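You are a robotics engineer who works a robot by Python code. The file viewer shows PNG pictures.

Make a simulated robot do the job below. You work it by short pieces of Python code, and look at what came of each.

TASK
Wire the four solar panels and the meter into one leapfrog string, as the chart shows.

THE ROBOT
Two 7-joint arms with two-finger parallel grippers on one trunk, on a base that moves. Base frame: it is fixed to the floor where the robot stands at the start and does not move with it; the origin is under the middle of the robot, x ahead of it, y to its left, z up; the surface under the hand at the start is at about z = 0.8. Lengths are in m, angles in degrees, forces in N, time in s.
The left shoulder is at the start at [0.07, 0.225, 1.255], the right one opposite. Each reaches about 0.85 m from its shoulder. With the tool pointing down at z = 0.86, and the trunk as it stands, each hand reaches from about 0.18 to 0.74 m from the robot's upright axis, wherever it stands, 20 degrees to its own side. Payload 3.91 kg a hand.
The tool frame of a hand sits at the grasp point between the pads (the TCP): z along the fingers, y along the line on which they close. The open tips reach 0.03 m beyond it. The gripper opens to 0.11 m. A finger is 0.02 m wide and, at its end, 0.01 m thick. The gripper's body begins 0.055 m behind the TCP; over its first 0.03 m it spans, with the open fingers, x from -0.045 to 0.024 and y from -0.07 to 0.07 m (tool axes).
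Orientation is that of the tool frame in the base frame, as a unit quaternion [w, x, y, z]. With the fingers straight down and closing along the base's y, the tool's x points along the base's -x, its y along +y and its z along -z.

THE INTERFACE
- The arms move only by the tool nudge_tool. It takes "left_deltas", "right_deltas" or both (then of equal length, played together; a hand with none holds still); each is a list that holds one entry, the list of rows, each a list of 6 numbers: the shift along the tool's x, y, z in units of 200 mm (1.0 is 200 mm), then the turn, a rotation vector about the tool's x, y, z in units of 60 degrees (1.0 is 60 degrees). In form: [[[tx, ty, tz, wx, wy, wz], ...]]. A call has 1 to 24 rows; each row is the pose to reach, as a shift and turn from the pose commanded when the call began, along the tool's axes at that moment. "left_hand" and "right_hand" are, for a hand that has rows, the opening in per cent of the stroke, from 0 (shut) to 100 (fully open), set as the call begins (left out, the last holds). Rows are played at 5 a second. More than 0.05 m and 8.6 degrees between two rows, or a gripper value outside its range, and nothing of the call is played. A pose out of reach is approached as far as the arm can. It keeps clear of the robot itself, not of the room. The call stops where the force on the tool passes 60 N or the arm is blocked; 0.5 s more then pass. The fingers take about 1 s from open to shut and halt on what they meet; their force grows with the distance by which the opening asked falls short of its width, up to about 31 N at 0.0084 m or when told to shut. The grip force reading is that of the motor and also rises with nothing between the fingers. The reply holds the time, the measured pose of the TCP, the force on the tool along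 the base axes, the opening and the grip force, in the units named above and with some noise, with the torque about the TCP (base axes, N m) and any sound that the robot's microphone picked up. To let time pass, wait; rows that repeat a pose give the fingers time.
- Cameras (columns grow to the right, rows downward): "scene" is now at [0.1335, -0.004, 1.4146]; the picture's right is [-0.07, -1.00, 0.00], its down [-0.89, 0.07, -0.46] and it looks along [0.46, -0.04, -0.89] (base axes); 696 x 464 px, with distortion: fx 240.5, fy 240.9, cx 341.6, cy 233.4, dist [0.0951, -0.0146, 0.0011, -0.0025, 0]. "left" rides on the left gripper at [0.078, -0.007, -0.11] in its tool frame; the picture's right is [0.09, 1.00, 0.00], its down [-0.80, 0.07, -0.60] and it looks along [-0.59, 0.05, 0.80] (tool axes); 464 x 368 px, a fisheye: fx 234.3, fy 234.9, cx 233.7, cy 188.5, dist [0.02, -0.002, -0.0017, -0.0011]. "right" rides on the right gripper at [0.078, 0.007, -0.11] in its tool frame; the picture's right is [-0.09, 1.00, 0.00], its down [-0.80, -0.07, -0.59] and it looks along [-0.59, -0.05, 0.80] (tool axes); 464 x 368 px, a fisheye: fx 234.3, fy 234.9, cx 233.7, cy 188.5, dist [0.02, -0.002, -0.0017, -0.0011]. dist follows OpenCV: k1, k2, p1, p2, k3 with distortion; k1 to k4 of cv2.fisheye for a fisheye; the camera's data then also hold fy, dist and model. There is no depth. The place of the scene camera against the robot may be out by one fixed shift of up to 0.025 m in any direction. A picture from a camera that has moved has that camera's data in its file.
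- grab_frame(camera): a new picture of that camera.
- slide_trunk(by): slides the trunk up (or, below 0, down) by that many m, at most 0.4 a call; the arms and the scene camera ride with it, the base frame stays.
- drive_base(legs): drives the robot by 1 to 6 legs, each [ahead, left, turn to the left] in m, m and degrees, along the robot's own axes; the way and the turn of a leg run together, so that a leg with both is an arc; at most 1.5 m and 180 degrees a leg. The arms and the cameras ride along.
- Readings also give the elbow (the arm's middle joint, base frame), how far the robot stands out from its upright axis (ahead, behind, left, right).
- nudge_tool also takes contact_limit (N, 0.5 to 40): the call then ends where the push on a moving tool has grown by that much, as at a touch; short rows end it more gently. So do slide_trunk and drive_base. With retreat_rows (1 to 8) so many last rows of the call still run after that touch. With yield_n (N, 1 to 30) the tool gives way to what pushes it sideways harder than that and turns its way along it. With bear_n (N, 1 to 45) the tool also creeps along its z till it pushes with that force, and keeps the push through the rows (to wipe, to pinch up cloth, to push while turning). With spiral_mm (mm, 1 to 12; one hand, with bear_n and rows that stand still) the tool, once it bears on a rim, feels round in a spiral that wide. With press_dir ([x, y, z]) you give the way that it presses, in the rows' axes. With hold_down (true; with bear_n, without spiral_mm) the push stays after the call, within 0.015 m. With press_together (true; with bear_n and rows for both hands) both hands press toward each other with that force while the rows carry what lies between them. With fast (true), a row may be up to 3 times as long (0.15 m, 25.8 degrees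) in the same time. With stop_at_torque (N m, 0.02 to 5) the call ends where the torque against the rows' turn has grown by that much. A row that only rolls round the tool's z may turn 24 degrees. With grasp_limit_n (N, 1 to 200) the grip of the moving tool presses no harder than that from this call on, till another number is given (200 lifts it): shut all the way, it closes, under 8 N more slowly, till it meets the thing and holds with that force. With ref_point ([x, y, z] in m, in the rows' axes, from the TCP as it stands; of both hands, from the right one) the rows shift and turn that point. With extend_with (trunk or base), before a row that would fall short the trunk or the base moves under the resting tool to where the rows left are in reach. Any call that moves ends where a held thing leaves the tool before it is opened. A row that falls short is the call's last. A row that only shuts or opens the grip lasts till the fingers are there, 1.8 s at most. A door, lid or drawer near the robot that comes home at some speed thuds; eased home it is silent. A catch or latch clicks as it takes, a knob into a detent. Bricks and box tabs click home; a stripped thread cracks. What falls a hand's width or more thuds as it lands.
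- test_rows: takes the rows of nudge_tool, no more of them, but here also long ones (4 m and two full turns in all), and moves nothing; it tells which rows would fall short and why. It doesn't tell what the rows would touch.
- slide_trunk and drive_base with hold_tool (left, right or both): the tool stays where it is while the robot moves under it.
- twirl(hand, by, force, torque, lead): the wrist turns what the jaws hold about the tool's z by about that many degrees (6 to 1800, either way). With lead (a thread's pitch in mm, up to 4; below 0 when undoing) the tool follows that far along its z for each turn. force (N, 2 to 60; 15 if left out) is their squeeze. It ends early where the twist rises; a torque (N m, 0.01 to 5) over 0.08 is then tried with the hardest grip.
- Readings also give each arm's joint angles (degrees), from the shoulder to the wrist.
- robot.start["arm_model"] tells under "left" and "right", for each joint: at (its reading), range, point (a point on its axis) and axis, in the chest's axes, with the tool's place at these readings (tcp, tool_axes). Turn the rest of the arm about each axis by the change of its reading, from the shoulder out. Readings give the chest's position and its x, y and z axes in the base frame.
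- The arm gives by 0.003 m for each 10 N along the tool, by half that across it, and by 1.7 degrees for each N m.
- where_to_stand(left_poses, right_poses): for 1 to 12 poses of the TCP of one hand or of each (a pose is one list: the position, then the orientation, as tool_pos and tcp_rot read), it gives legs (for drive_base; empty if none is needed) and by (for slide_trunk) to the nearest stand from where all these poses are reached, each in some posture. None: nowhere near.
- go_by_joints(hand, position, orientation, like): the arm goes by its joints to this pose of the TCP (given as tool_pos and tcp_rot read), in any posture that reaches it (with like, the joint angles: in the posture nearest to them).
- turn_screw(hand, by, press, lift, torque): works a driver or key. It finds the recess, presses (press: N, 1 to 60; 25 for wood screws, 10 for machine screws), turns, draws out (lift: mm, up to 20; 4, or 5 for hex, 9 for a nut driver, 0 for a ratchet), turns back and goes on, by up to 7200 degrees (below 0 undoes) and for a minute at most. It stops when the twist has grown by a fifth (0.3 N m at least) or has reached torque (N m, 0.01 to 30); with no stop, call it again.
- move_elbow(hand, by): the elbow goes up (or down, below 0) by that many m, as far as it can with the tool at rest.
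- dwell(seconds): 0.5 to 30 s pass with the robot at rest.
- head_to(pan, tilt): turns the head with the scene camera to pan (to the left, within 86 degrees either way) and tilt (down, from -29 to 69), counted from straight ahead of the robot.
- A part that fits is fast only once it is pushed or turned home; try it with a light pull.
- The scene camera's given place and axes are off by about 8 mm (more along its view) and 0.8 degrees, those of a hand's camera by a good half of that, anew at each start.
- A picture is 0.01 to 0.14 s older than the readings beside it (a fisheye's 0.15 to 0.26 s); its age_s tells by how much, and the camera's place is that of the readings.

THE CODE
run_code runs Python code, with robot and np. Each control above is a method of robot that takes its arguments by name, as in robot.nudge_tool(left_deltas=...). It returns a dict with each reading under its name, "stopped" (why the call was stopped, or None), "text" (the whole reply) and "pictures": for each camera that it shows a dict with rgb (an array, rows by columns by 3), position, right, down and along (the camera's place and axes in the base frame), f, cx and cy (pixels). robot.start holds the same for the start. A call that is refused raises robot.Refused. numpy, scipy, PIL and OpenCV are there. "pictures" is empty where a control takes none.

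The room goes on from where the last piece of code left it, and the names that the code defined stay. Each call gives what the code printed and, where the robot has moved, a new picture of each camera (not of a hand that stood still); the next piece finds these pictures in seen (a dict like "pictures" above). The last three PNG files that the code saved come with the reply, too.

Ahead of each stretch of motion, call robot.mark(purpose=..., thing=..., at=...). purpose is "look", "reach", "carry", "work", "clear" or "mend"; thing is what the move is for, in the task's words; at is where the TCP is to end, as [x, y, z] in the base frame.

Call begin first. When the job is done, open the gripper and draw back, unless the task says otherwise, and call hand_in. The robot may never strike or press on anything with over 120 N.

Request:
begin()

```text
The code runs in /workdir/runs/start0.
t: 0.0
left_tool_pos: [0.3561, 0.3688, 1.1958]
left_tcp_rot: [-0.001, 0.0, 1.0, 0.0]
left_contact_force: [0.1, -0.2, 0.1]
left_torque: [-0.01, -0.01, -0.01]
left_finger_gap: 0.1098
left_gripper_force: 0.1
left_joint angles: [8.5, 136.9, 5.9, 120.4, -74.6, 47.0, 126.1]
left_elbow: [0.0556, 0.4296, 1.4777]
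right_tool_pos: [0.3065, -0.0024, 1.2096]
right_tcp_rot: [0.0, 0.0, 1.0, 0.0]
right_contact_force: [0.9, -0.3, -0.2]
right_torque: [0.03, -0.02, 0.03]
right_finger_gap: 0.1098
right_gripper_force: 0.0
right_joint angles: [139.0, 18.7, -91.4, 117.6, -78.7, 47.5, -166.7]
right_elbow: [0.2643, -0.3005, 1.4716]
trunk travel left (down, up): [-0.75, 0.19]
robot x, y, heading: [-0.0012, 0.0001, 0.0]
stands out: [0.408, 0.265, 0.509, 0.356]
chest position: [0.0035, 0.0015, 1.2557]
chest axes: [[1.0, 0.0, -0.0027], [0.0, 1.0, -0.0013], [0.0027, 0.0013, 1.0]]
head pan, tilt: [-4.3, 62.6]
at 0 s; pictures: scene, right, left
```

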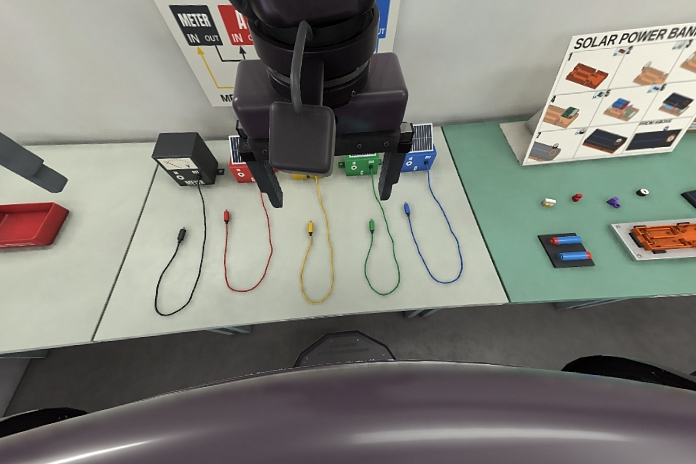

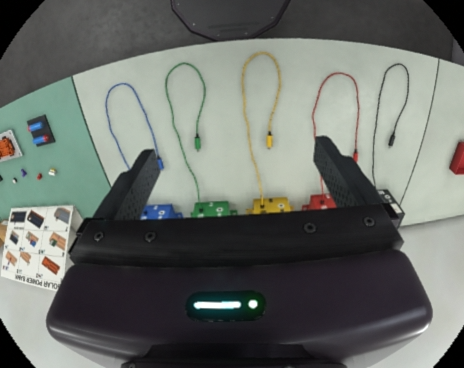

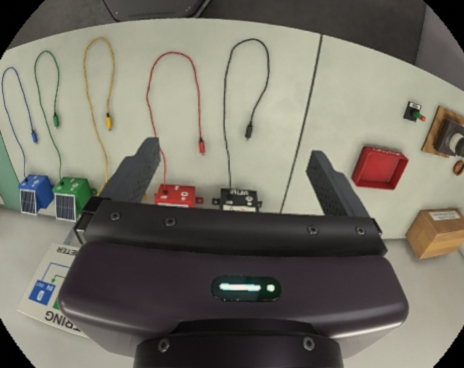

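```python
from PIL import Image
import cv2, json
def save(name, im, crop=None, s=2):
    a = im['rgb'] if isinstance(im, dict) else im
    a = np.asarray(a).astype(np.uint8)
    if crop is not None:
        x0,y0,x1,y1 = crop
        a = a[y0:y1, x0:x1]
    a = cv2.resize(a, None, fx=s, fy=s, interpolation=cv2.INTER_CUBIC)
    Image.fromarray(a).save(name)
st = robot.start
print(st.keys())
for k,v in st['pictures'].items():
    print(k, {kk:vv for kk,vv in v.items() if kk!='rgb'})
print(st['arm_model'])
print(st.get('text'))
save('a.png', st['pictures']['scene'], (130,0,480,330), 4)
save('b.png', st['pictures']['left'], None, 3)
save('c.png', st['pictures']['right'], None, 3)
```

```text
dict_keys(['stopped', 'text', 't', 'left_tool_pos', 'left_tcp_rot', 'left_contact_force', 'left_torque', 'left_finger_gap', 'left_gripper_force', 'left_joint angles', 'left_elbow', 'right_tool_pos', 'right_tcp_rot', 'right_contact_force', 'right_torque', 'right_finger_gap', 'right_gripper_force', 'right_joint angles', 'right_elbow', 'trunk travel left (down, up)', 'robot x, y, heading', 'stands out', 'chest position', 'chest axes', 'head pan, tilt', 'pictures', 'arm_model'])
scene {'position': array([ 0.1335, -0.004 ,  1.4146]), 'right': array([-0.0744, -0.9972,  0.0015]), 'down': array([-0.887 ,  0.0654, -0.4572]), 'along': array([ 0.4558, -0.0354, -0.8894]), 'f': 240.5, 'cx': 341.6, 'cy': 233.4, 'fy': 240.9, 'dist': array([ 0.0951, -0.0146,  0.0011, -0.0025,  0.    ]), 'model': 'radial', 'age_s': 0.046}
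right {'position': array([0.2279, 0.005 , 1.3197]), 'right': array([ 0.0868,  0.9963, -0.0011]), 'down': array([ 0.8014, -0.0692,  0.5941]), 'along': array([ 0.5918, -0.0524, -0.8044]), 'f': 234.3, 'cx': 233.7, 'cy': 188.5, 'fy': 234.9, 'dist': array([ 0.02  , -0.002 , -0.0017, -0.0011]), 'model': 'fisheye', 'age_s': 0.172}
left {'position': array([0.2789, 0.3621, 1.3081]), 'right': array([-0.0889,  0.996 , -0.0014]), 'down': array([0.8012, 0.0723, 0.5941]), 'along': array([ 0.5919,  0.0518, -0.8044]), 'f': 234.3, 'cx': 233.7, 'cy': 188.5, 'fy': 234.9, 'dist': array([ 0.02  , -0.002 , -0.0017, -0.0011]), 'model': 'fisheye', 'age_s': 0.207}
{'left': {'at': [8.48, 136.88, 5.86, 120.44, -74.6, 46.96, 126.07], 'range': [[-66.0, 170.0], [-23.0, 147.0], [-147.0, 147.0], [2.0, 144.0], [-84.0, 84.0], [-115.0, 115.0], [-172.0, 172.0]], 'point': [[0.0666, 0.1533, 0.0006], [0.0666, 0.2233, 0.0007], [0.0567, 0.2847, 0.0657], [0.0532, 0.4266, 0.2218], [0.316, 0.3207, 0.1858], [0.3485, 0.3651, 0.1348], [0.3488, 0.3651, 0.0798]], 'axis': [[0.0, -1.0, -0.0013], [0.9887, -0.0002, 0.1501], [0.1096, -0.6825, -0.7226], [0.2029, 0.727, -0.6559], [-0.3985, -0.5506, -0.7335], [-0.8084, 0.5886, -0.0027], [-0.0044, -0.0015, 1.0]], 'slides': [False, False, False, False, False, False, False], 'tcp': [0.3494, 0.3654, -0.0552], 'tool_axes': [[-1.0, -0.0001, -0.0044], [-0.0001, 1.0, 0.0015], [0.0044, 0.0015, -1.0]]}, 'right': {'at': [139.03, 18.68, -91.43, 117.61, -78.72, 47.46, -166.72], 'range': [[-66.0, 170.0], [-23.0, 147.0], [-147.0, 147.0], [2.0, 144.0], [-84.0, 84.0], [-115.0, 115.0], [-172.0, 172.0]], 'point': [[0.0666, -0.1567, 0.0002], [0.0666, -0.2267, 0.0001], [0.1223, -0.2556, 0.0646], [0.2569, -0.3041, 0.2196], [0.2459, -0.0195, 0.1971], [0.2999, -0.0067, 0.1467], [0.3001, -0.0066, 0.0917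]], 'axis': [[0.0, -1.0, -0.0013], [0.7568, 0.0009, -0.6537], [0.6192, -0.3213, 0.7165], [-0.7513, 0.0227, 0.6595], [0.6545, 0.154, 0.7402], [-0.2301, 0.9732, 0.001], [0.0047, 0.0021, -1.0]], 'slides': [False, False, False, False, False, False, False], 'tcp': [0.3008, -0.0063, -0.0433], 'tool_axes': [[-1.0, -0.0004, -0.0047], [-0.0004, 1.0, 0.0021], [0.0047, 0.0021, -1.0]]}}
t: 0.0
left_tool_pos: [0.3561, 0.3688, 1.1958]
left_tcp_rot: [-0.001, 0.0, 1.0, 0.0]
left_contact_force: [0.1, -0.2, 0.1]
left_torque: [-0.01, -0.01, -0.01]
left_finger_gap: 0.1098
left_gripper_force: 0.1
left_joint angles: [8.5, 136.9, 5.9, 120.4, -74.6, 47.0, 126.1]
left_elbow: [0.0556, 0.4296, 1.4777]
right_tool_pos: [0.3065, -0.0024, 1.2096]
right_tcp_rot: [0.0, 0.0, 1.0, 0.0]
right_contact_force: [0.9, -0.3, -0.2]
right_torque: [0.03, -0.02, 0.03]
right_finger_gap: 0.1098
right_gripper_force: 0.0
right_joint angles: [139.0, 18.7, -91.4, 117.6, -78.7, 47.5, -166.7]
right_elbow: [0.2643, -0.3005, 1.4716]
trunk travel left (down, up): [-0.75, 0.19]
robot x, y, heading: [-0.0012, 0.0001, 0.0]
stands out: [0.408, 0.265, 0.509, 0.356]
chest position: [0.0035, 0.0015, 1.2557]
chest axes: [[1.0, 0.0, -0.0027], [0.0, 1.0, -0.0013], [0.0027, 0.0013, 1.0]]
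head pan, tilt: [-4.3, 62.6]
at 0 s; pictures: a.png, b.png, c.png
```

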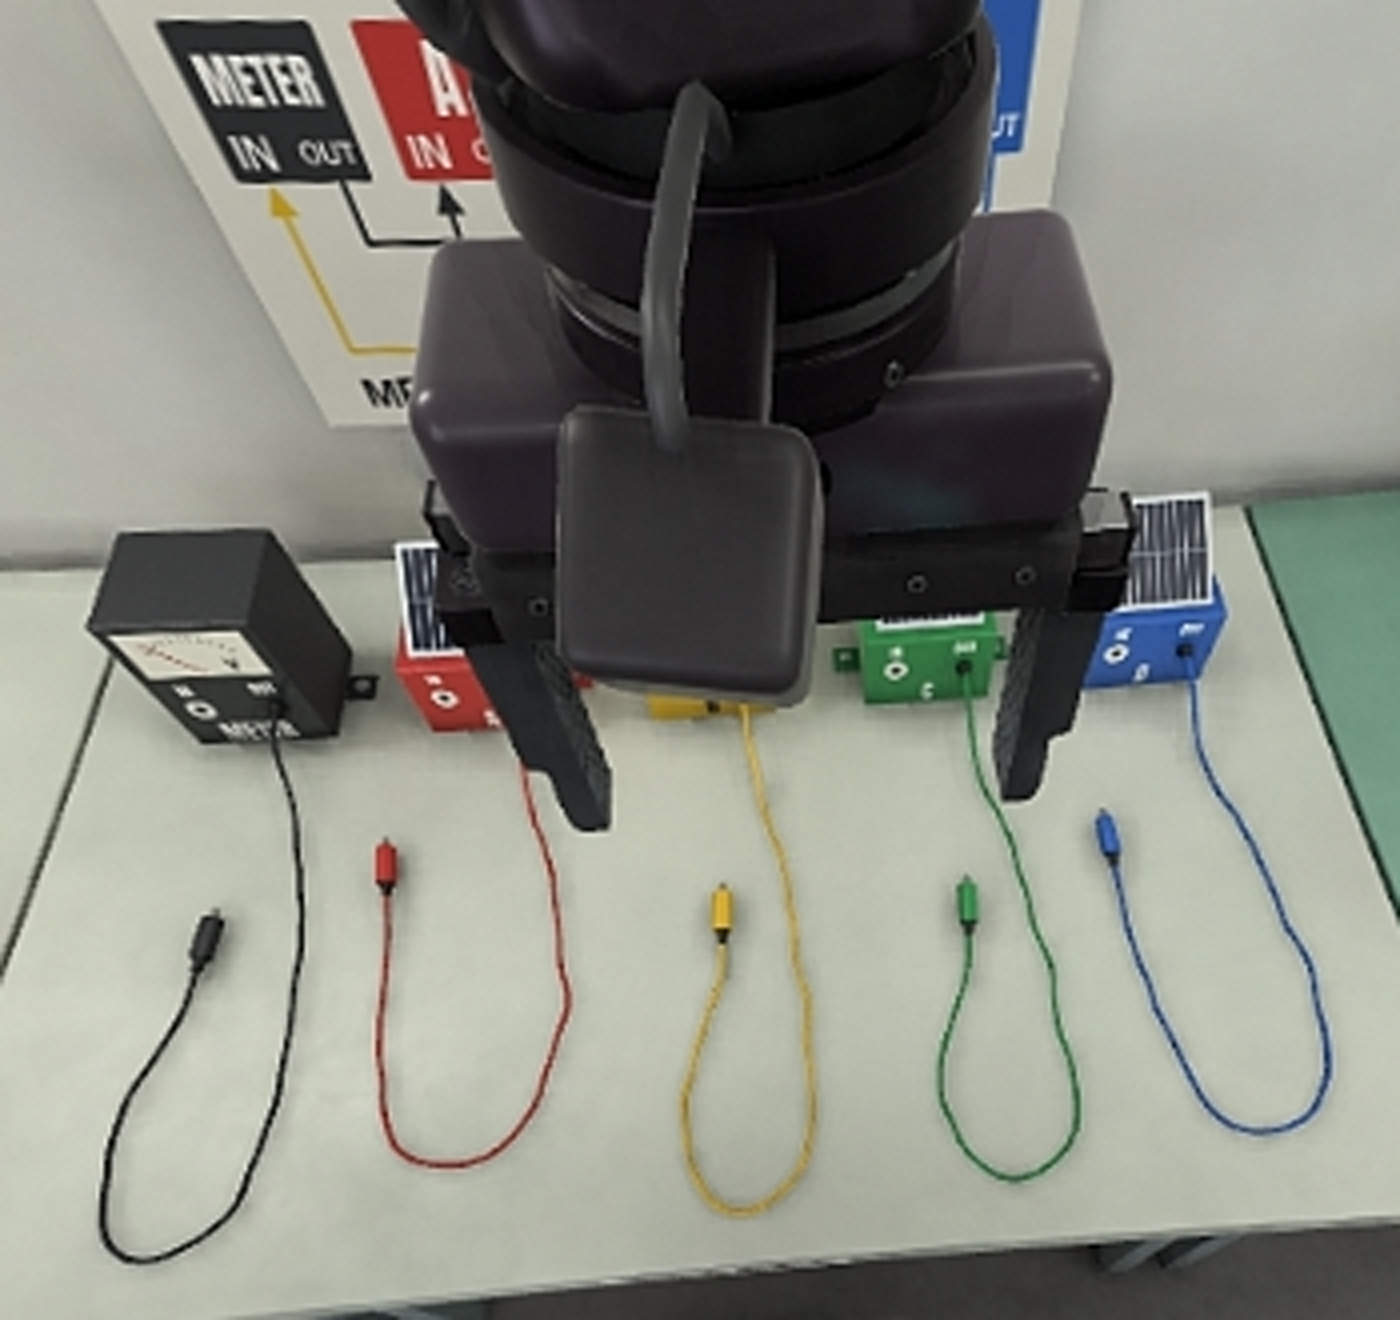

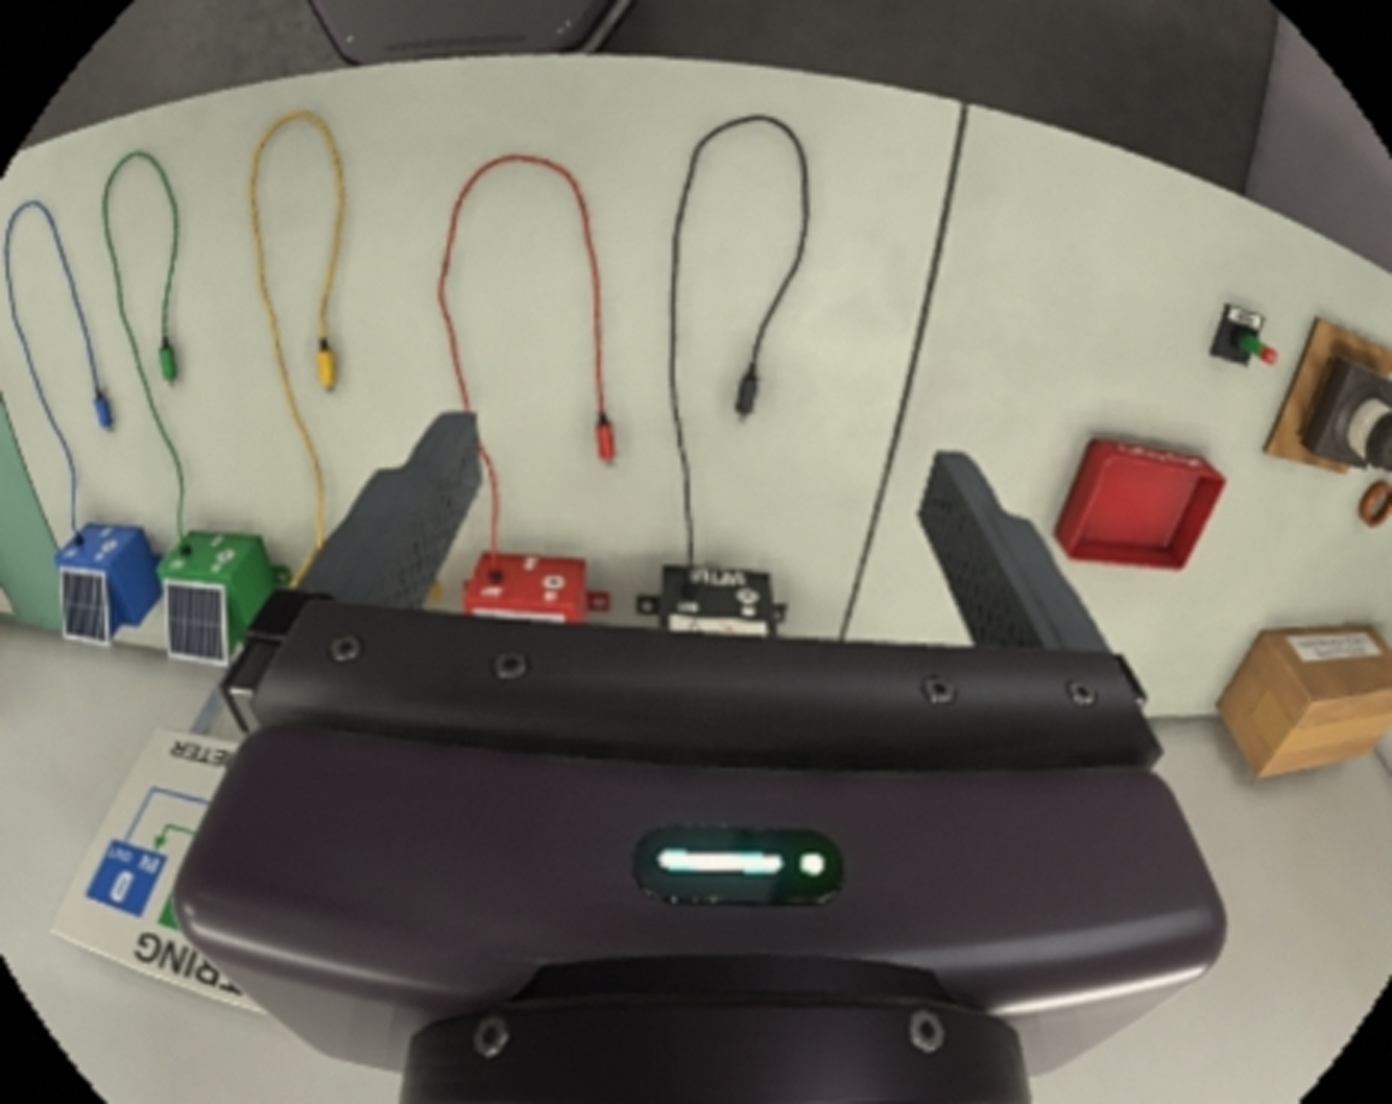

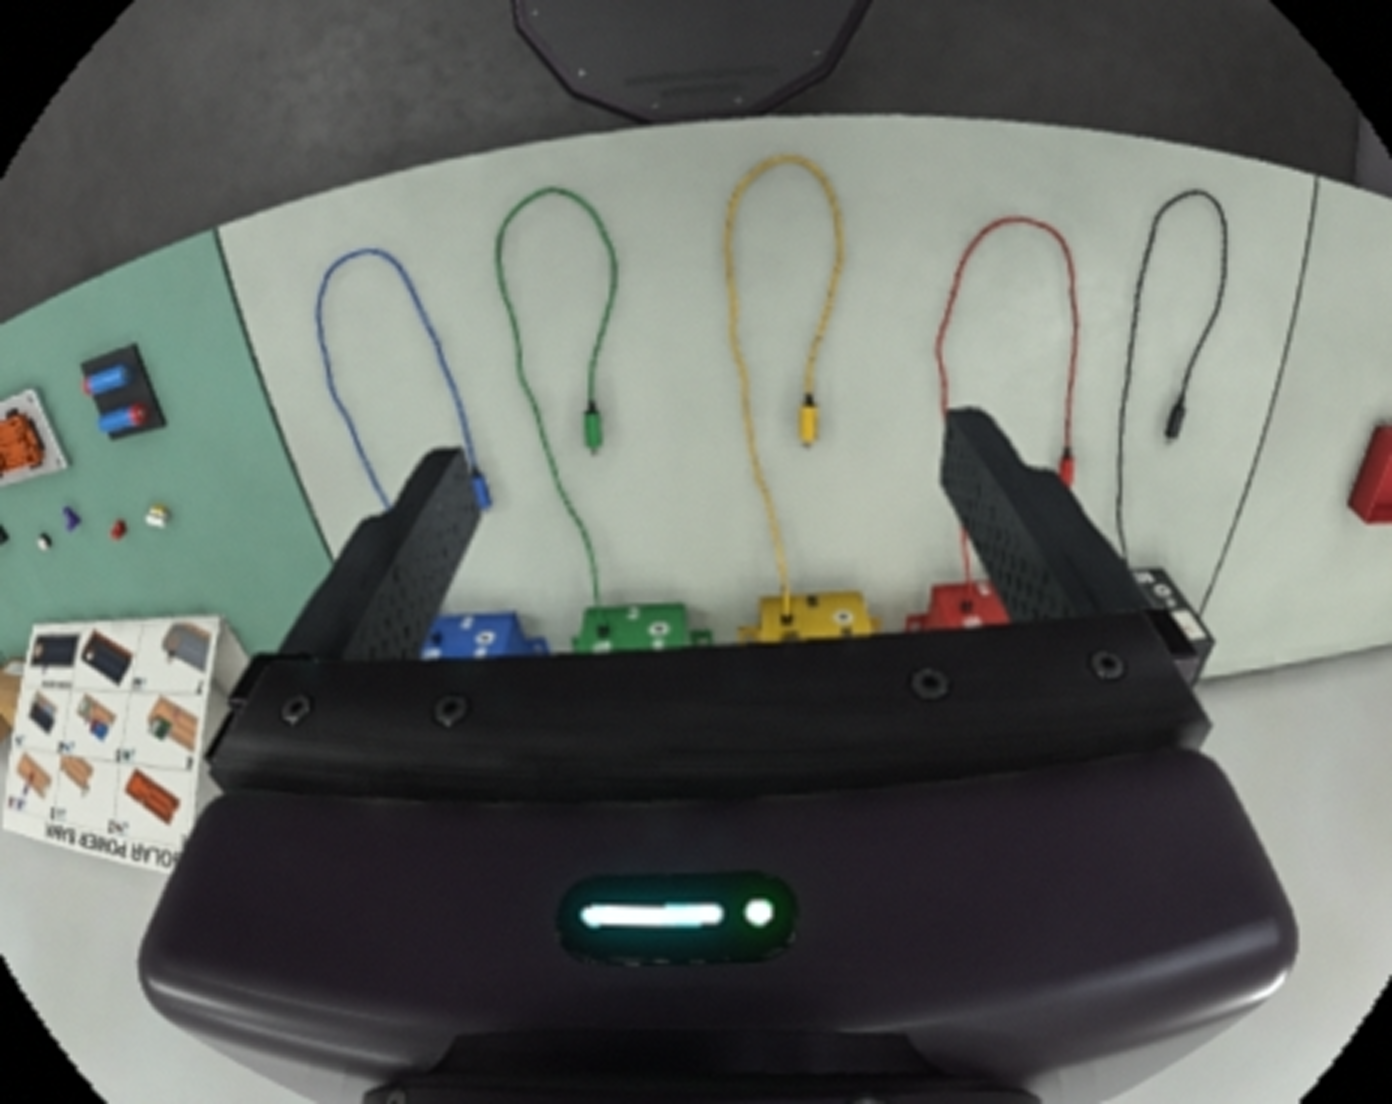

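```python
from scipy.spatial.transform import Rotation as Rot
np.set_printoptions(precision=4, suppress=True, linewidth=160)
def Kof(c): return np.array([[c['f'],0,c['cx']],[0,c.get('fy',c['f']),c['cy']],[0,0,1.]])
def Rof(c): return np.stack([c['right'],c['down'],c['along']],1)
def ray(c,uv):
    p=np.array(uv,float).reshape(1,1,2)
    if c.get('model')=='fisheye':
        n=cv2.fisheye.undistortPoints(p,Kof(c),np.array(c['dist']).reshape(4,1))[0,0]
    else:
        n=cv2.undistortPointsIter(p,Kof(c),np.array(c['dist']),None,None,(3,100,1e-9))[0,0]
    d=Rof(c)@np.array([n[0],n[1],1.]); return d/np.linalg.norm(d)
def proj(c,P):
    P=np.atleast_2d(np.array(P,float)); q=(P-c['position'])@Rof(c)
    if c.get('model')=='fisheye':
        r=np.hypot(q[:,0],q[:,1]); th=np.arctan2(r,q[:,2]); k=c['dist']
        td=th*(1+k[0]*th**2+k[1]*th**4+k[2]*th**6+k[3]*th**8); s=td/np.maximum(r,1e-12)
        return np.stack([c['f']*q[:,0]*s+c['cx'],c['fy']*q[:,1]*s+c['cy']],1)
    else:
        return cv2.projectPoints(q.reshape(-1,1,3),np.zeros(3),np.zeros(3),Kof(c),np.array(c['dist']))[0].reshape(-1,2)
def onz(c,uv,z):
    d=ray(c,uv); return c['position']+d*(z-c['position'][2])/d[2]
def onx(c,uv,x):
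    d=ray(c,uv); return c['position']+d*(x-c['position'][0])/d[0]
def tri(obs):
    A=np.zeros((3,3)); b=np.zeros(3)
    for c,uv in obs:
        d=ray(c,uv); M=np.eye(3)-np.outer(d,d); A+=M; b+=M@c['position']
    P=np.linalg.solve(A,b)
    return P,[ (proj(c,P)[0]-np.array(uv)).round(1).tolist() for c,uv in obs]
def un(p,crop0=(0,0),s=3): return ((p[0]+.5)/s-.5+crop0[0],(p[1]+.5)/s-.5+crop0[1])
S0,L0,R0=[st['pictures'][k] for k in('scene','left','right')]
sc=lambda p:(S0,un(p,(130,0),4)); lf=lambda p:(L0,un(p)); rt=lambda p:(R0,un(p))
pts={'black':[sc((207,938)),lf((746,393)),rt((1176,419))],
'red':[sc((386,862)),lf((605,441)),rt((1067,471))],
'yellow':[sc((722,909)),lf((326,368)),rt((808,424))],
'green':[sc((966,902)),lf((168,363)),rt((593,431))],
'blue':[sc((1106,835)),lf((103,411)),rt((481,491))],
'M_in':[sc((201,709)),lf((747,596))],
'A_in':[sc((445,698)),lf((553,582))],
'C_in':[sc((896,669)),lf((224,555)),rt((659,629))],
'D_in':[sc((1116,653)),lf((106,545)),rt((485,636))],
}
for k,o in pts.items():
    print(k,*tri(o), tri(o[1:])[0] if len(o)>2 else '')
```

```text
black [0.478  0.4129 0.806 ] [[-1.9, -0.6], [0.1, -1.4], [-1.4, 0.5]] [0.4762 0.4127 0.8125]
red [0.5313 0.3058 0.8033] [[-1.7, 0.0], [-0.1, -0.7], [-1.4, 0.6]] [0.5285 0.307  0.8085]
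yellow [0.4785 0.0658 0.7958] [[-1.4, 0.2], [0.1, -0.6], [-1.6, 0.9]] [0.476  0.0692 0.8011]
green [ 0.4719 -0.1131  0.7914] [[-1.6, 0.7], [0.1, -0.2], [-1.9, 1.1]] [ 0.4683 -0.1067  0.7978]
blue [ 0.5212 -0.2269  0.789 ] [[-1.7, 1.4], [0.1, 0.1], [-1.9, 1.4]] [ 0.5157 -0.218   0.7957]
M_in [0.6567 0.4347 0.8309] [[-0.0, -0.5], [0.1, -0.5]] 
A_in [0.6604 0.2645 0.828 ] [[0.0, -0.1], [0.0, -0.1]] 
C_in [ 0.662  -0.0782  0.8281] [[-1.4, 1.4], [-0.0, 0.4], [-1.5, 1.1]] [ 0.6559 -0.0729  0.8323]
D_in [ 0.662  -0.2522  0.828 ] [[-1.7, 2.0], [0.1, 0.2], [-1.7, 1.9]] [ 0.654  -0.2433  0.8332]
at 0 s; pictures: none, as the robot has not moved
```

```python
def q2R(q): return Rot.from_quat([q[1],q[2],q[3],q[0]]).as_matrix()
def R2q(R):
    q=Rot.from_matrix(R).as_quat(); return [float(q[3]),float(q[0]),float(q[1]),float(q[2])]
RD=np.diag([-1.,1,-1])
def ori(tilt,yaw=0): return Rot.from_euler('z',yaw,degrees=True).as_matrix()@Rot.from_euler('y',-tilt,degrees=True).as_matrix()@RD
def pose(p,tilt=25,yaw=0): return [float(x) for x in p]+R2q(ori(tilt,yaw))
Lp=[pose((0.515,0.306,0.83)),pose((0.635,-0.075,0.853)),pose((0.465,0.068,0.83)),pose((0.635,0.435,0.853)),pose((0.465,0.41,0.83),25,-15),pose((0.635,0.265,0.853))]
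Rp=[pose((0.505,-0.22,0.83),25,10),pose((0.635,0.095,0.853)),pose((0.455,-0.11,0.83)),pose((0.635,-0.247,0.853))]
r=robot.where_to_stand(left_poses=Lp,right_poses=Rp); print(r['text'])
def rel(p0,R0,p,R):
    return list(map(float,np.r_[R0.T@(np.array(p)-p0)/0.2, np.degrees(Rot.from_matrix(R0.T@R).as_rotvec())/60]))
for h,P in(('left',Lp),('right',Rp)):
    p0=np.array(st[h+'_tool_pos']); R0_=q2R(st[h+'_tcp_rot'])
    rows=[rel(p0,R0_,x[:3],q2R(x[3:])) for x in P]
    print(h,robot.test_rows(**{h+'_deltas':[rows]})['text'])
# meter / panel corners
for n,o in {'meter front top L':[sc((88,628))],'meter front top R':[sc((240,625))],'meter bottom L':[sc((202,743))],'meter bottom R':[sc((341,738))],'C top':[sc((864,645))],'C bot':[sc((864,703))],'Dpanel front':[sc((1210,600))]}.items():
    print(n,onx(*o[0],0.659))
for n,p in {'table back':(300,565),'front':(700,1283)}.items(): print(n,onz(*sc(p),0.797))
```

```text
legs: [[0.15, 0.0, 0.0]]
by: 0.0
left left hand would fall short: row 1, 2, 3, 4, 5, 6 (row 1: joint 1, 2 at its end (1 is at the shoulder); short by 0.007 m and 0.0 degrees; another posture of the arm reaches the last pose; with extend_with the robot looks for a place from which the rows are in reach)
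right right hand would fall short: row 1, 2, 3, 4 (row 1: joint 3, 7 at its end (1 is at the shoulder); short by 0.254 m and 14.0 degrees; another posture of the arm reaches the last pose; with extend_with the robot looks for a place from which the rows are in reach)
meter front top L [0.659  0.4599 0.9069]
meter front top R [0.659  0.3672 0.9066]
meter bottom L [0.659  0.4587 0.7884]
meter bottom R [0.659  0.3576 0.7881]
C top [ 0.659  -0.0564  0.8649]
C bot [ 0.659  -0.0574  0.8005]
Dpanel front [ 0.659  -0.3104  0.8876]
table back [0.8393 0.4115 0.797 ]
front [0.2226 0.0773 0.797 ]
at 0 s; pictures: scene
```

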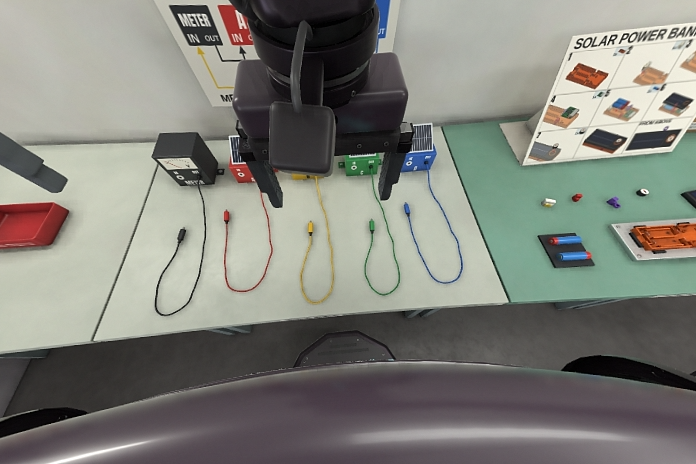

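```python
from scipy.optimize import least_squares
AM=st['arm_model']
def fk(h,q,full=False):
    m=AM[h]; T=np.eye(4); pts=[]
    for i in range(7):
        a=np.array(m['axis'][i]); a/=np.linalg.norm(a); p=np.array(m['point'][i])
        pts.append(T[:3,:3]@p+T[:3,3])
        R=Rot.from_rotvec(a*np.radians(q[i]-m['at'][i])).as_matrix()
        Ti=np.eye(4); Ti[:3,:3]=R; Ti[:3,3]=p-R@p; T=T@Ti
    P=T[:3,:3]@np.array(m['tcp'])+T[:3,3]; R=T[:3,:3]@np.array(m['tool_axes']).T
    return (P,R,pts) if full else (P,R)
CH=np.array(st['chest position'])
def ik(h,p,R,q0,dz=0,w=0.0005,mid=0.0):
    rng=np.array(AM[h]['range']); ch=CH+[0,0,dz]; c=rng.mean(1); hw=(rng[:,1]-rng[:,0])/2
    def f(q):
        P,Rr=fk(h,q)
        return np.r_[(P+ch-p)*100, Rot.from_matrix(Rr.T@R).as_rotvec()*20, w*(q-q0), mid*((q-c)/hw)**3]
    s=least_squares(f,np.clip(q0,rng[:,0]+1e-3,rng[:,1]-1e-3),bounds=(rng[:,0],rng[:,1]))
    P,Rr,pts=fk(h,s.x,True)
    return s.x,np.linalg.norm(P+ch-p),pts[3]+ch
for h in('left','right'):
    print(h,fk(h,st[h+'_joint angles'])[0]+CH, st[h+'_tool_pos'])
rs=np.random.RandomState(0)
for dz in(0,-0.12):
  for h,P in(('left',Lp),('right',Rp)):
    rng=np.array(AM[h]['range'])
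    for x in P[:2]:
        sols=[]
        for k in range(12):
            q0=rng[:,0]+rs.rand(7)*(rng[:,1]-rng[:,0])
            q,e,el=ik(h,np.array(x[:3]),q2R(x[3:]),q0,dz,w=0,mid=0.05)
            if e<0.003 and not any(np.abs(q-s).max()<8 for s,_ in sols): sols.append((q,el))
        print(dz,h,x[:3])
        for q,el in sols: print('    ',q.round(0),el.round(2))
```

```text
left [0.3531 0.3668 1.201 ] [0.3561, 0.3688, 1.1958]
right [ 0.3041 -0.0047  1.2125] [0.3065, -0.0024, 1.2096]
0 left [0.515, 0.306, 0.83]
     [ 33.  60. -53.  98. -50. -35. 101.] [0.17 0.48 1.13]
     [  2.  14.  12.  97. -53. -68.  45.] [0.1  0.3  0.97]
0 left [0.635, -0.075, 0.853]
     [ 51.  -8. -51.  44. -36. -63.  83.] [0.31 0.17 1.08]
0 right [0.505, -0.22, 0.83]
     [ 38.  54. -60. 101. -51. -38. 100.] [ 0.2  -0.46  1.11]
     [  1.  13.   2. 101. -53. -69.  46.] [ 0.1  -0.29  0.96]
0 right [0.635, 0.095, 0.853]
     [ 52. -12. -51.  40. -32. -63.  79.] [ 0.31 -0.15  1.09]
-0.12 left [0.515, 0.306, 0.83]
     [  8.   3.   4. 112.  38. -97. -41.] [0.13 0.24 0.84]
     [-53. 126.  28. 112. -38. -10. 139.] [0.23 0.46 1.23]
     [ 122.  -22.  144.  112.   40.  -11. -171.] [0.32 0.12 1.27]
     [ 76.  69. -86. 109. -62. -23. 124.] [0.19 0.5  1.11]
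-0.12 left [0.635, -0.075, 0.853]
     [ 51. -12. -32.  58. -45. -84.  79.] [0.31 0.15 0.96]
-0.12 right [0.505, -0.22, 0.83]
     [-59. 134.  36. 116. -39. -13. 141.] [ 0.26 -0.43  1.23]
     [  5.   4.  -8. 116.  39. -98. -39.] [ 0.12 -0.24  0.84]
     [ 82.  60. -93. 113. -63. -24. 127.] [ 0.23 -0.48  1.11]
-0.12 right [0.635, 0.095, 0.853]
     [ 54. -14. -35.  53. -46. -82.  82.] [ 0.31 -0.14  0.98]
at 0 s; pictures: none, as the robot has not moved
```

```python
tgt=np.array([0.47,-0.226,0.925]); Rt=ori(25,8)
qR,e,el=ik('right',tgt,Rt,np.array([38,54,-60,101,-51,-38,100.]),0,w=0.0005,mid=0.02); print(qR.round(0),e,el)
q0=np.array(st['right_joint angles'])
for s in np.linspace(0,1,11):
    P,R,pts=fk('right',q0+(qR-q0)*s,True); print(round(s,1),(P+CH).round(2),R[:,2].round(2),R[:,0].round(2),(pts[3]+CH).round(2))
tgtL=np.array([0.48,0.306,0.925])
qL,e,el=ik('left',tgtL,ori(25,0),np.array([33,60,-53,98,-50,-35,101.]),0,w=0.0005,mid=0.02); print(qL.round(0),e,el)
q0=np.array(st['left_joint angles'])
for s in np.linspace(0,1,6):
    P,R,pts=fk('left',q0+(qL-q0)*s,True); print(round(s,1),(P+CH).round(2),R[:,2].round(2),R[:,0].round(2),(pts[3]+CH).round(2))
for n,(a,b) in {'black':((213,912),(200,968)),'red':((386,840),(387,892)),'yellow':((722,885),(722,941)),'green':((966,876),(968,932)),'blue':((1103,810),(1113,863))}.items():
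    A=onz(*sc(a),0.804);B=onz(*sc(b),0.804); d=A-B; print(n,A,B,np.linalg.norm(d).round(4),np.degrees(np.arctan2(d[1],d[0])).round(1))
```

```text
[ 47.  62. -58. 118. -70. -35. 122.] 5.148441805505233e-07 [ 0.1937 -0.4808  1.1568]
0.0 [ 0.3  -0.    1.21] [ 0.  0. -1.] [-1. -0. -0.] [ 0.26 -0.3   1.48]
0.1 [0.33 0.01 1.2 ] [ 0.    0.14 -0.99] [-0.87  0.49  0.06] [ 0.29 -0.32  1.44]
0.2 [0.35 0.01 1.19] [ 0.02  0.26 -0.97] [-0.48  0.85  0.22] [ 0.31 -0.35  1.4 ]
0.3 [0.38 0.01 1.17] [ 0.05  0.36 -0.93] [0.08 0.93 0.36] [ 0.32 -0.37  1.36]
0.4 [0.41 0.   1.15] [ 0.1   0.43 -0.9 ] [0.63 0.67 0.39] [ 0.32 -0.39  1.31]
0.5 [ 0.43 -0.01  1.12] [ 0.16  0.47 -0.87] [0.95 0.16 0.26] [ 0.31 -0.4   1.28]
0.6 [ 0.46 -0.04  1.09] [ 0.24  0.46 -0.85] [ 0.91 -0.42  0.02] [ 0.3  -0.42  1.24]
0.7 [ 0.47 -0.08  1.05] [ 0.31  0.42 -0.85] [ 0.5  -0.83 -0.23] [ 0.28 -0.44  1.21]
0.8 [ 0.48 -0.12  1.01] [ 0.37  0.33 -0.87] [-0.09 -0.92 -0.39] [ 0.25 -0.45  1.18]
0.9 [ 0.48 -0.17  0.96] [ 0.41  0.21 -0.89] [-0.63 -0.64 -0.44] [ 0.22 -0.47  1.17]
1.0 [ 0.47 -0.23  0.92] [ 0.42  0.06 -0.91] [-0.9  -0.13 -0.42] [ 0.19 -0.48  1.16]
[ 39.  70. -50. 114. -66. -31. 118.] 3.731824333070854e-07 [0.1541 0.5018 1.175 ]
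0.0 [0.35 0.37 1.2 ] [ 0.01  0.   -1.  ] [-1.   -0.   -0.01] [0.06 0.43 1.48]
0.2 [0.38 0.41 1.15] [ 0.15 -0.03 -0.99] [-0.99 -0.07 -0.15] [0.05 0.48 1.42]
0.4 [0.4  0.43 1.09] [ 0.25 -0.05 -0.97] [-0.96 -0.12 -0.24] [0.05 0.51 1.36]
0.6 [0.43 0.42 1.03] [ 0.32 -0.04 -0.95] [-0.94 -0.13 -0.31] [0.07 0.52 1.29]
0.8 [0.45 0.37 0.97] [ 0.37 -0.03 -0.93] [-0.93 -0.09 -0.36] [0.11 0.52 1.23]
1.0 [0.48 0.31 0.92] [ 0.42 -0.   -0.91] [-0.91 -0.   -0.42] [0.15 0.5  1.18]
black [0.4971 0.4094 0.804 ] [0.454  0.4083 0.804 ] 0.0431 1.5
red [0.5496 0.3033 0.804 ] [0.5052 0.2967 0.804 ] 0.0449 8.5
yellow [0.4942 0.0604 0.804 ] [0.4483 0.0611 0.804 ] 0.0459 -0.9
green [ 0.4887 -0.1187  0.804 ] [ 0.4426 -0.1141  0.804 ] 0.0464 -5.7
blue [ 0.5386 -0.2297  0.804 ] [ 0.4916 -0.228   0.804 ] 0.047 -2.1
at 0 s; pictures: none, as the robot has not moved
```

```python
tgt=np.array([0.475,-0.224,0.92]); Rt=ori(25,-2)
qR,e,el=ik('right',tgt,Rt,np.array([38,54,-60,101,-51,-38,100.]),0,w=0.0005,mid=0.02)
robot.mark(purpose='reach',thing='blue plug of panel D',at=tgt.tolist())
r=robot.go_by_joints(hand='right',position=tgt.tolist(),orientation=R2q(Rt),like=qR.tolist()); print(r['text'])
robot.mark(purpose='look',thing='chart',at=tgt.tolist())
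r=robot.head_to(pan=3,tilt=45); print(r['text']); last=r
```

```text
t: 6.9
left_tool_pos: [0.3561, 0.3685, 1.1975]
left_tcp_rot: [-0.001, 0.0, 1.0, 0.0]
left_contact_force: [-0.2, -0.2, -0.3]
left_torque: [0.01, -0.03, -0.04]
left_finger_gap: 0.1098
left_gripper_force: 0.0
left_joint angles: [8.5, 136.9, 5.7, 120.3, -74.6, 47.1, 125.8]
left_elbow: [0.0556, 0.4296, 1.4777]
right_tool_pos: [0.4758, -0.2236, 0.9198]
right_tcp_rot: [0.218, 0.016, 0.976, -0.004]
right_contact_force: [0.2, 0.0, -0.3]
right_torque: [0.0, -0.03, -0.02]
right_finger_gap: 0.1098
right_gripper_force: 0.0
right_joint angles: [48.9, 57.6, -59.7, 116.2, -75.6, -40.8, 135.9]
right_elbow: [0.2084, -0.4684, 1.1455]
trunk travel left (down, up): [-0.75, 0.19]
robot x, y, heading: [-0.0012, 0.0001, 0.0]
stands out: [0.499, 0.265, 0.508, 0.545]
chest position: [0.0034, -0.0002, 1.2542]
chest axes: [[1.0, 0.0, -0.003], [0.0, 1.0, -0.0002], [0.003, 0.0002, 1.0]]
head pan, tilt: [-4.3, 62.6]
t: 8.1
left_tool_pos: [0.3561, 0.3686, 1.1975]
left_tcp_rot: [-0.001, 0.0, 1.0, 0.0]
left_contact_force: [0.3, 0.5, -1.3]
left_torque: [0.0, 0.01, -0.03]
left_finger_gap: 0.1098
left_gripper_force: 0.0
left_joint angles: [8.5, 136.9, 5.7, 120.3, -74.6, 47.1, 125.8]
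left_elbow: [0.0556, 0.4296, 1.4777]
right_tool_pos: [0.4758, -0.2234, 0.9198]
right_tcp_rot: [0.218, 0.016, 0.976, -0.004]
right_contact_force: [0.4, 0.6, -0.3]
right_torque: [0.02, 0.02, 0.0]
right_finger_gap: 0.1098
right_gripper_force: 0.1
right_joint angles: [48.9, 57.6, -59.7, 116.2, -75.6, -40.8, 135.9]
right_elbow: [0.2084, -0.4684, 1.1455]
trunk travel left (down, up): [-0.75, 0.19]
robot x, y, heading: [-0.0012, 0.0001, 0.0]
stands out: [0.499, 0.265, 0.508, 0.545]
chest position: [0.0034, -0.0001, 1.2542]
chest axes: [[1.0, 0.0, -0.003], [0.0, 1.0, -0.0002], [0.003, 0.0002, 1.0]]
head pan, tilt: [3.0, 45.0]
at 8 s; pictures: scene, right
```

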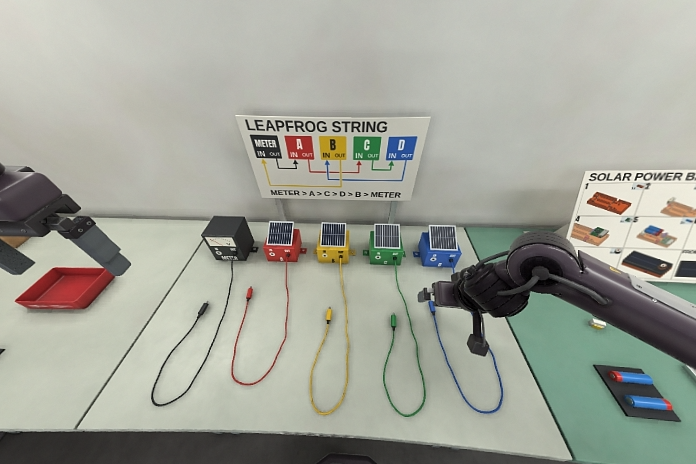

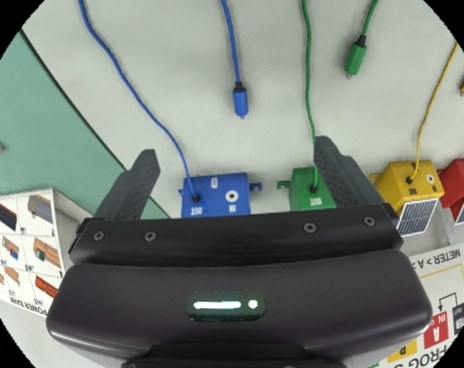

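```python
S1=seen['scene']; R1=seen['right']
def avg_frame(cam,n=4):
    fs=[robot.grab_frame(camera=cam)['pictures'][cam] for _ in range(n)]
    c=dict(fs[-1]); c['rgb']=np.mean([f['rgb'].astype(float) for f in fs],0).round().astype(np.uint8)
    for k in('position','right','down','along'): c[k]=np.mean([f[k] for f in fs],0)
    return c
S1=avg_frame('scene'); R1=avg_frame('right')
print({k:v for k,v in R1.items() if k!='rgb'})
save('a.png',S1,(190,105,480,335),5)
save('b.png',R1,(170,70,290,230),8)
save('c.png',R1,(280,20,464,240),6)
```

```text
{'position': array([ 0.357 , -0.2116,  0.9853]), 'right': array([0.1132, 0.9928, 0.0377]), 'down': array([ 0.4708, -0.087 ,  0.878 ]), 'along': array([ 0.8749, -0.0817, -0.4772]), 'f': 234.3, 'cx': 233.7, 'cy': 188.5, 'fy': 234.9, 'dist': array([ 0.02  , -0.002 , -0.0017, -0.0011]), 'model': 'fisheye', 'age_s': 0.189}
at 8 s; pictures: a.png, b.png, c.png
```

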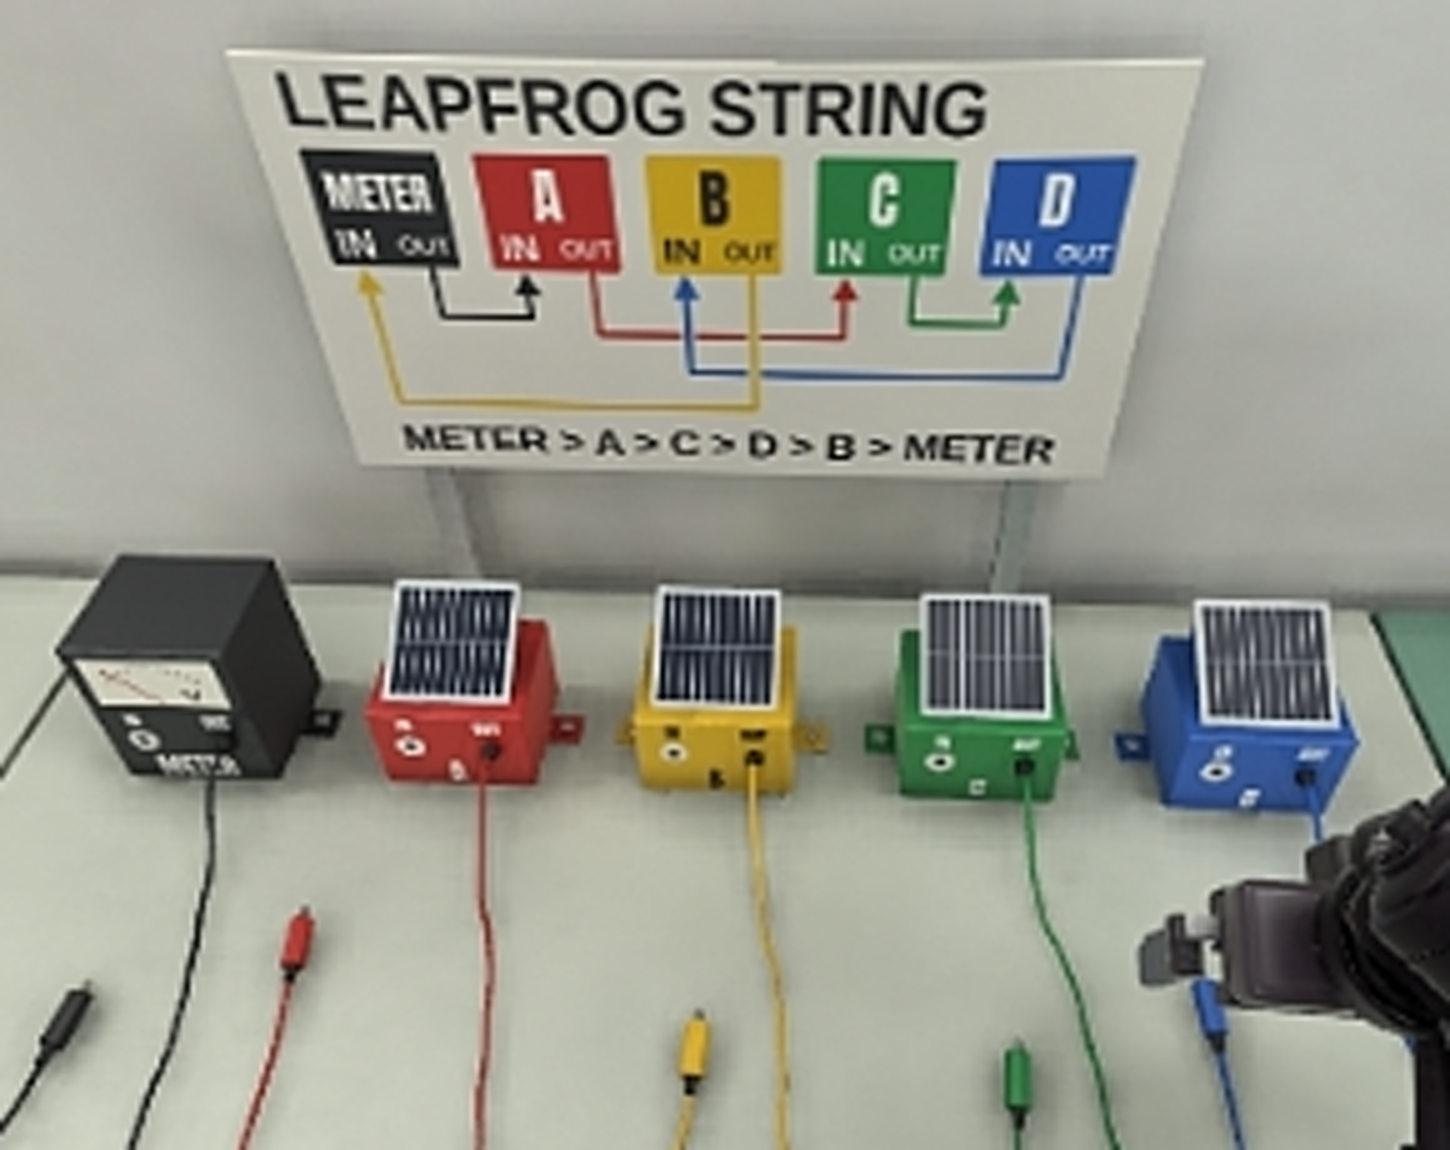

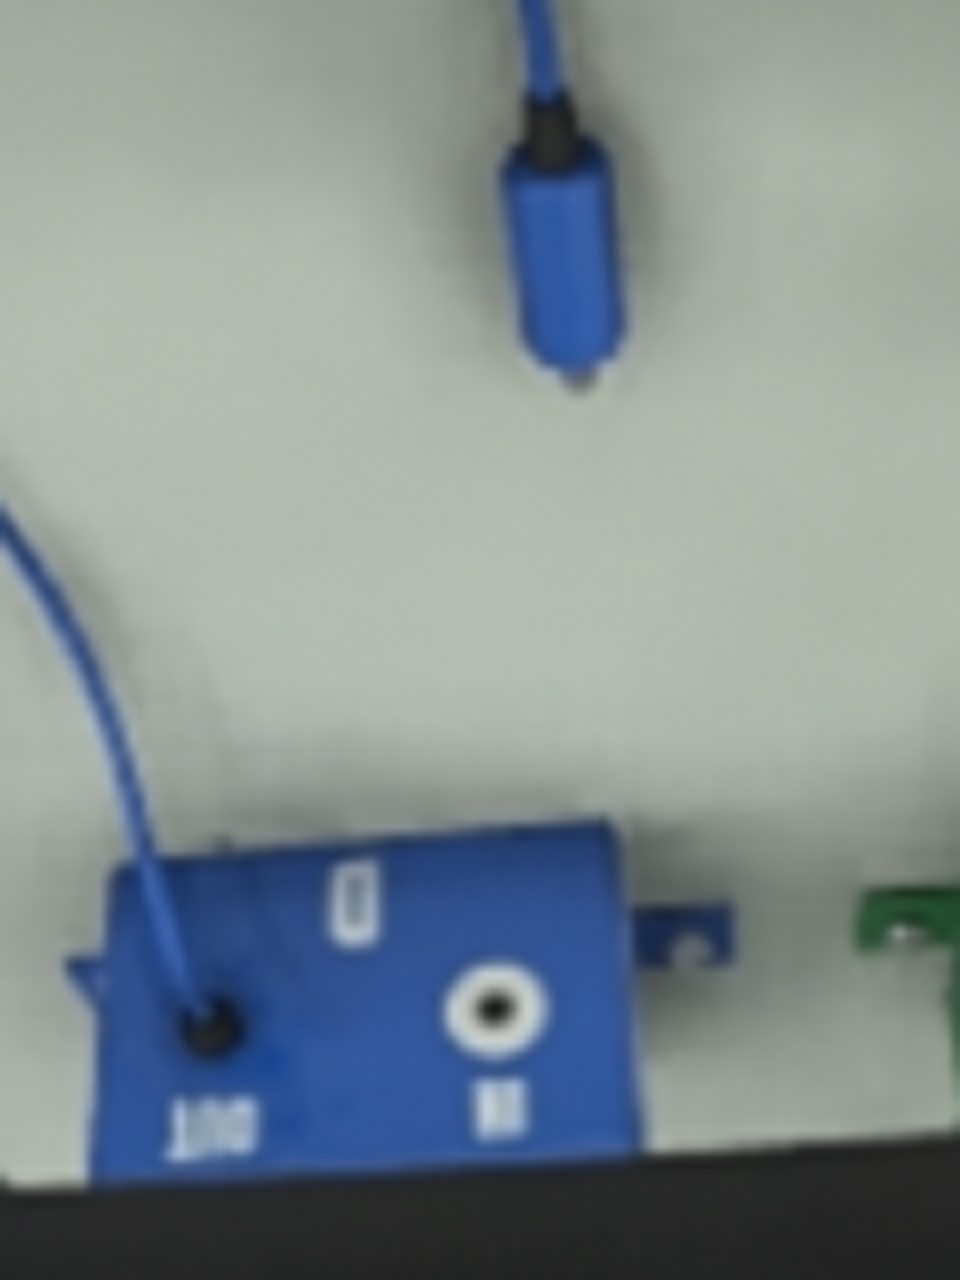

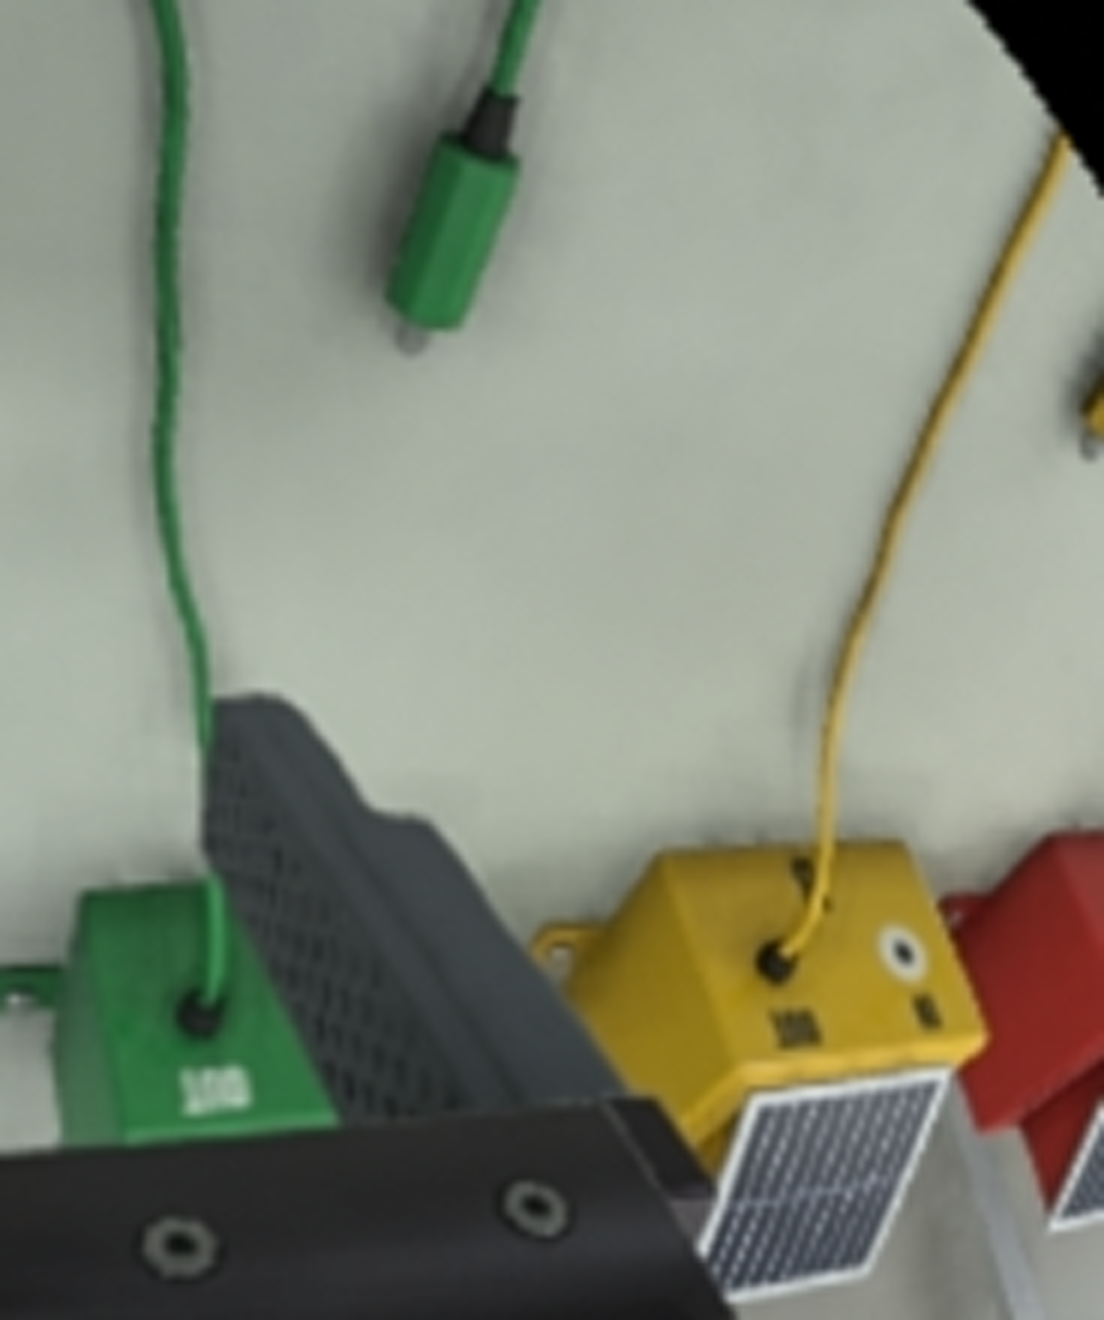

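```python
def toolcam(h,c,r):
    p=np.array(r[h+'_tool_pos']); R=q2R(r[h+'_tcp_rot'])
    d=dict(c); d['position']=R.T@(c['position']-p)
    for k in('right','down','along'): d[k]=R.T@c[k]
    return d
def overlay(name,c,pts,crop,s,lines=None):
    x0,y0,x1,y1=crop
    a=cv2.resize(np.asarray(c['rgb'])[y0:y1,x0:x1].astype(np.uint8),None,fx=s,fy=s,interpolation=cv2.INTER_CUBIC).copy()
    f=lambda uv:(int(round((uv[0]-x0+.5)*s-.5)),int(round((uv[1]-y0+.5)*s-.5)))
    for uv in pts: cv2.circle(a,f(uv),3,(255,0,255),-1)
    for L in lines or []:
        for u,v in zip(L[:-1],L[1:]): cv2.line(a,f(u),f(v),(255,0,255),1)
    if name: Image.fromarray(a).save(name)
    return a
Rt_=toolcam('right',R1,last); Lt_=toolcam('left',L0,st)
print(Rt_['position'],Rt_['right'],Rt_['down'],Rt_['along']); print(Lt_['position'],Lt_['right'],Lt_['down'],Lt_['along'])
print(toolcam('right',R0,st)['position'])
L1=avg_frame('left')
def fing(c,g):
    return [proj(c,[[.01,s*g/2,-.02],[.01,s*g/2,.03],[-.01,s*g/2,.03],[-.01,s*g/2,-.02]]) for s in(-1,1)]+[proj(c,[[.01,s*g/2,.03],[.01,s*(g/2+.01),.03]]) for s in(-1,1)]
Lt_['rgb']=L1['rgb']
for n,c in(('a.png',Rt_),('b.png',Lt_)):
    A=overlay(None,c,[],(100,125,180,225),9,fing(c,.1098)); B=overlay(None,c,[],(295,125,375,225),9,fing(c,.1098))
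    Image.fromarray(np.hstack([A,B])).save(n)
```

```text
[ 0.0799  0.0078 -0.11  ] [-0.0892  0.996  -0.0007] [-0.802  -0.0722 -0.5931] [-0.5907 -0.0524  0.8051]
[ 0.0774 -0.0067 -0.1121] [0.0889 0.996  0.0016] [-0.8     0.0723 -0.5957] [-0.5935  0.0518  0.8032]
[ 0.0786  0.0074 -0.1101]
at 8 s; pictures: a.png, b.png
```

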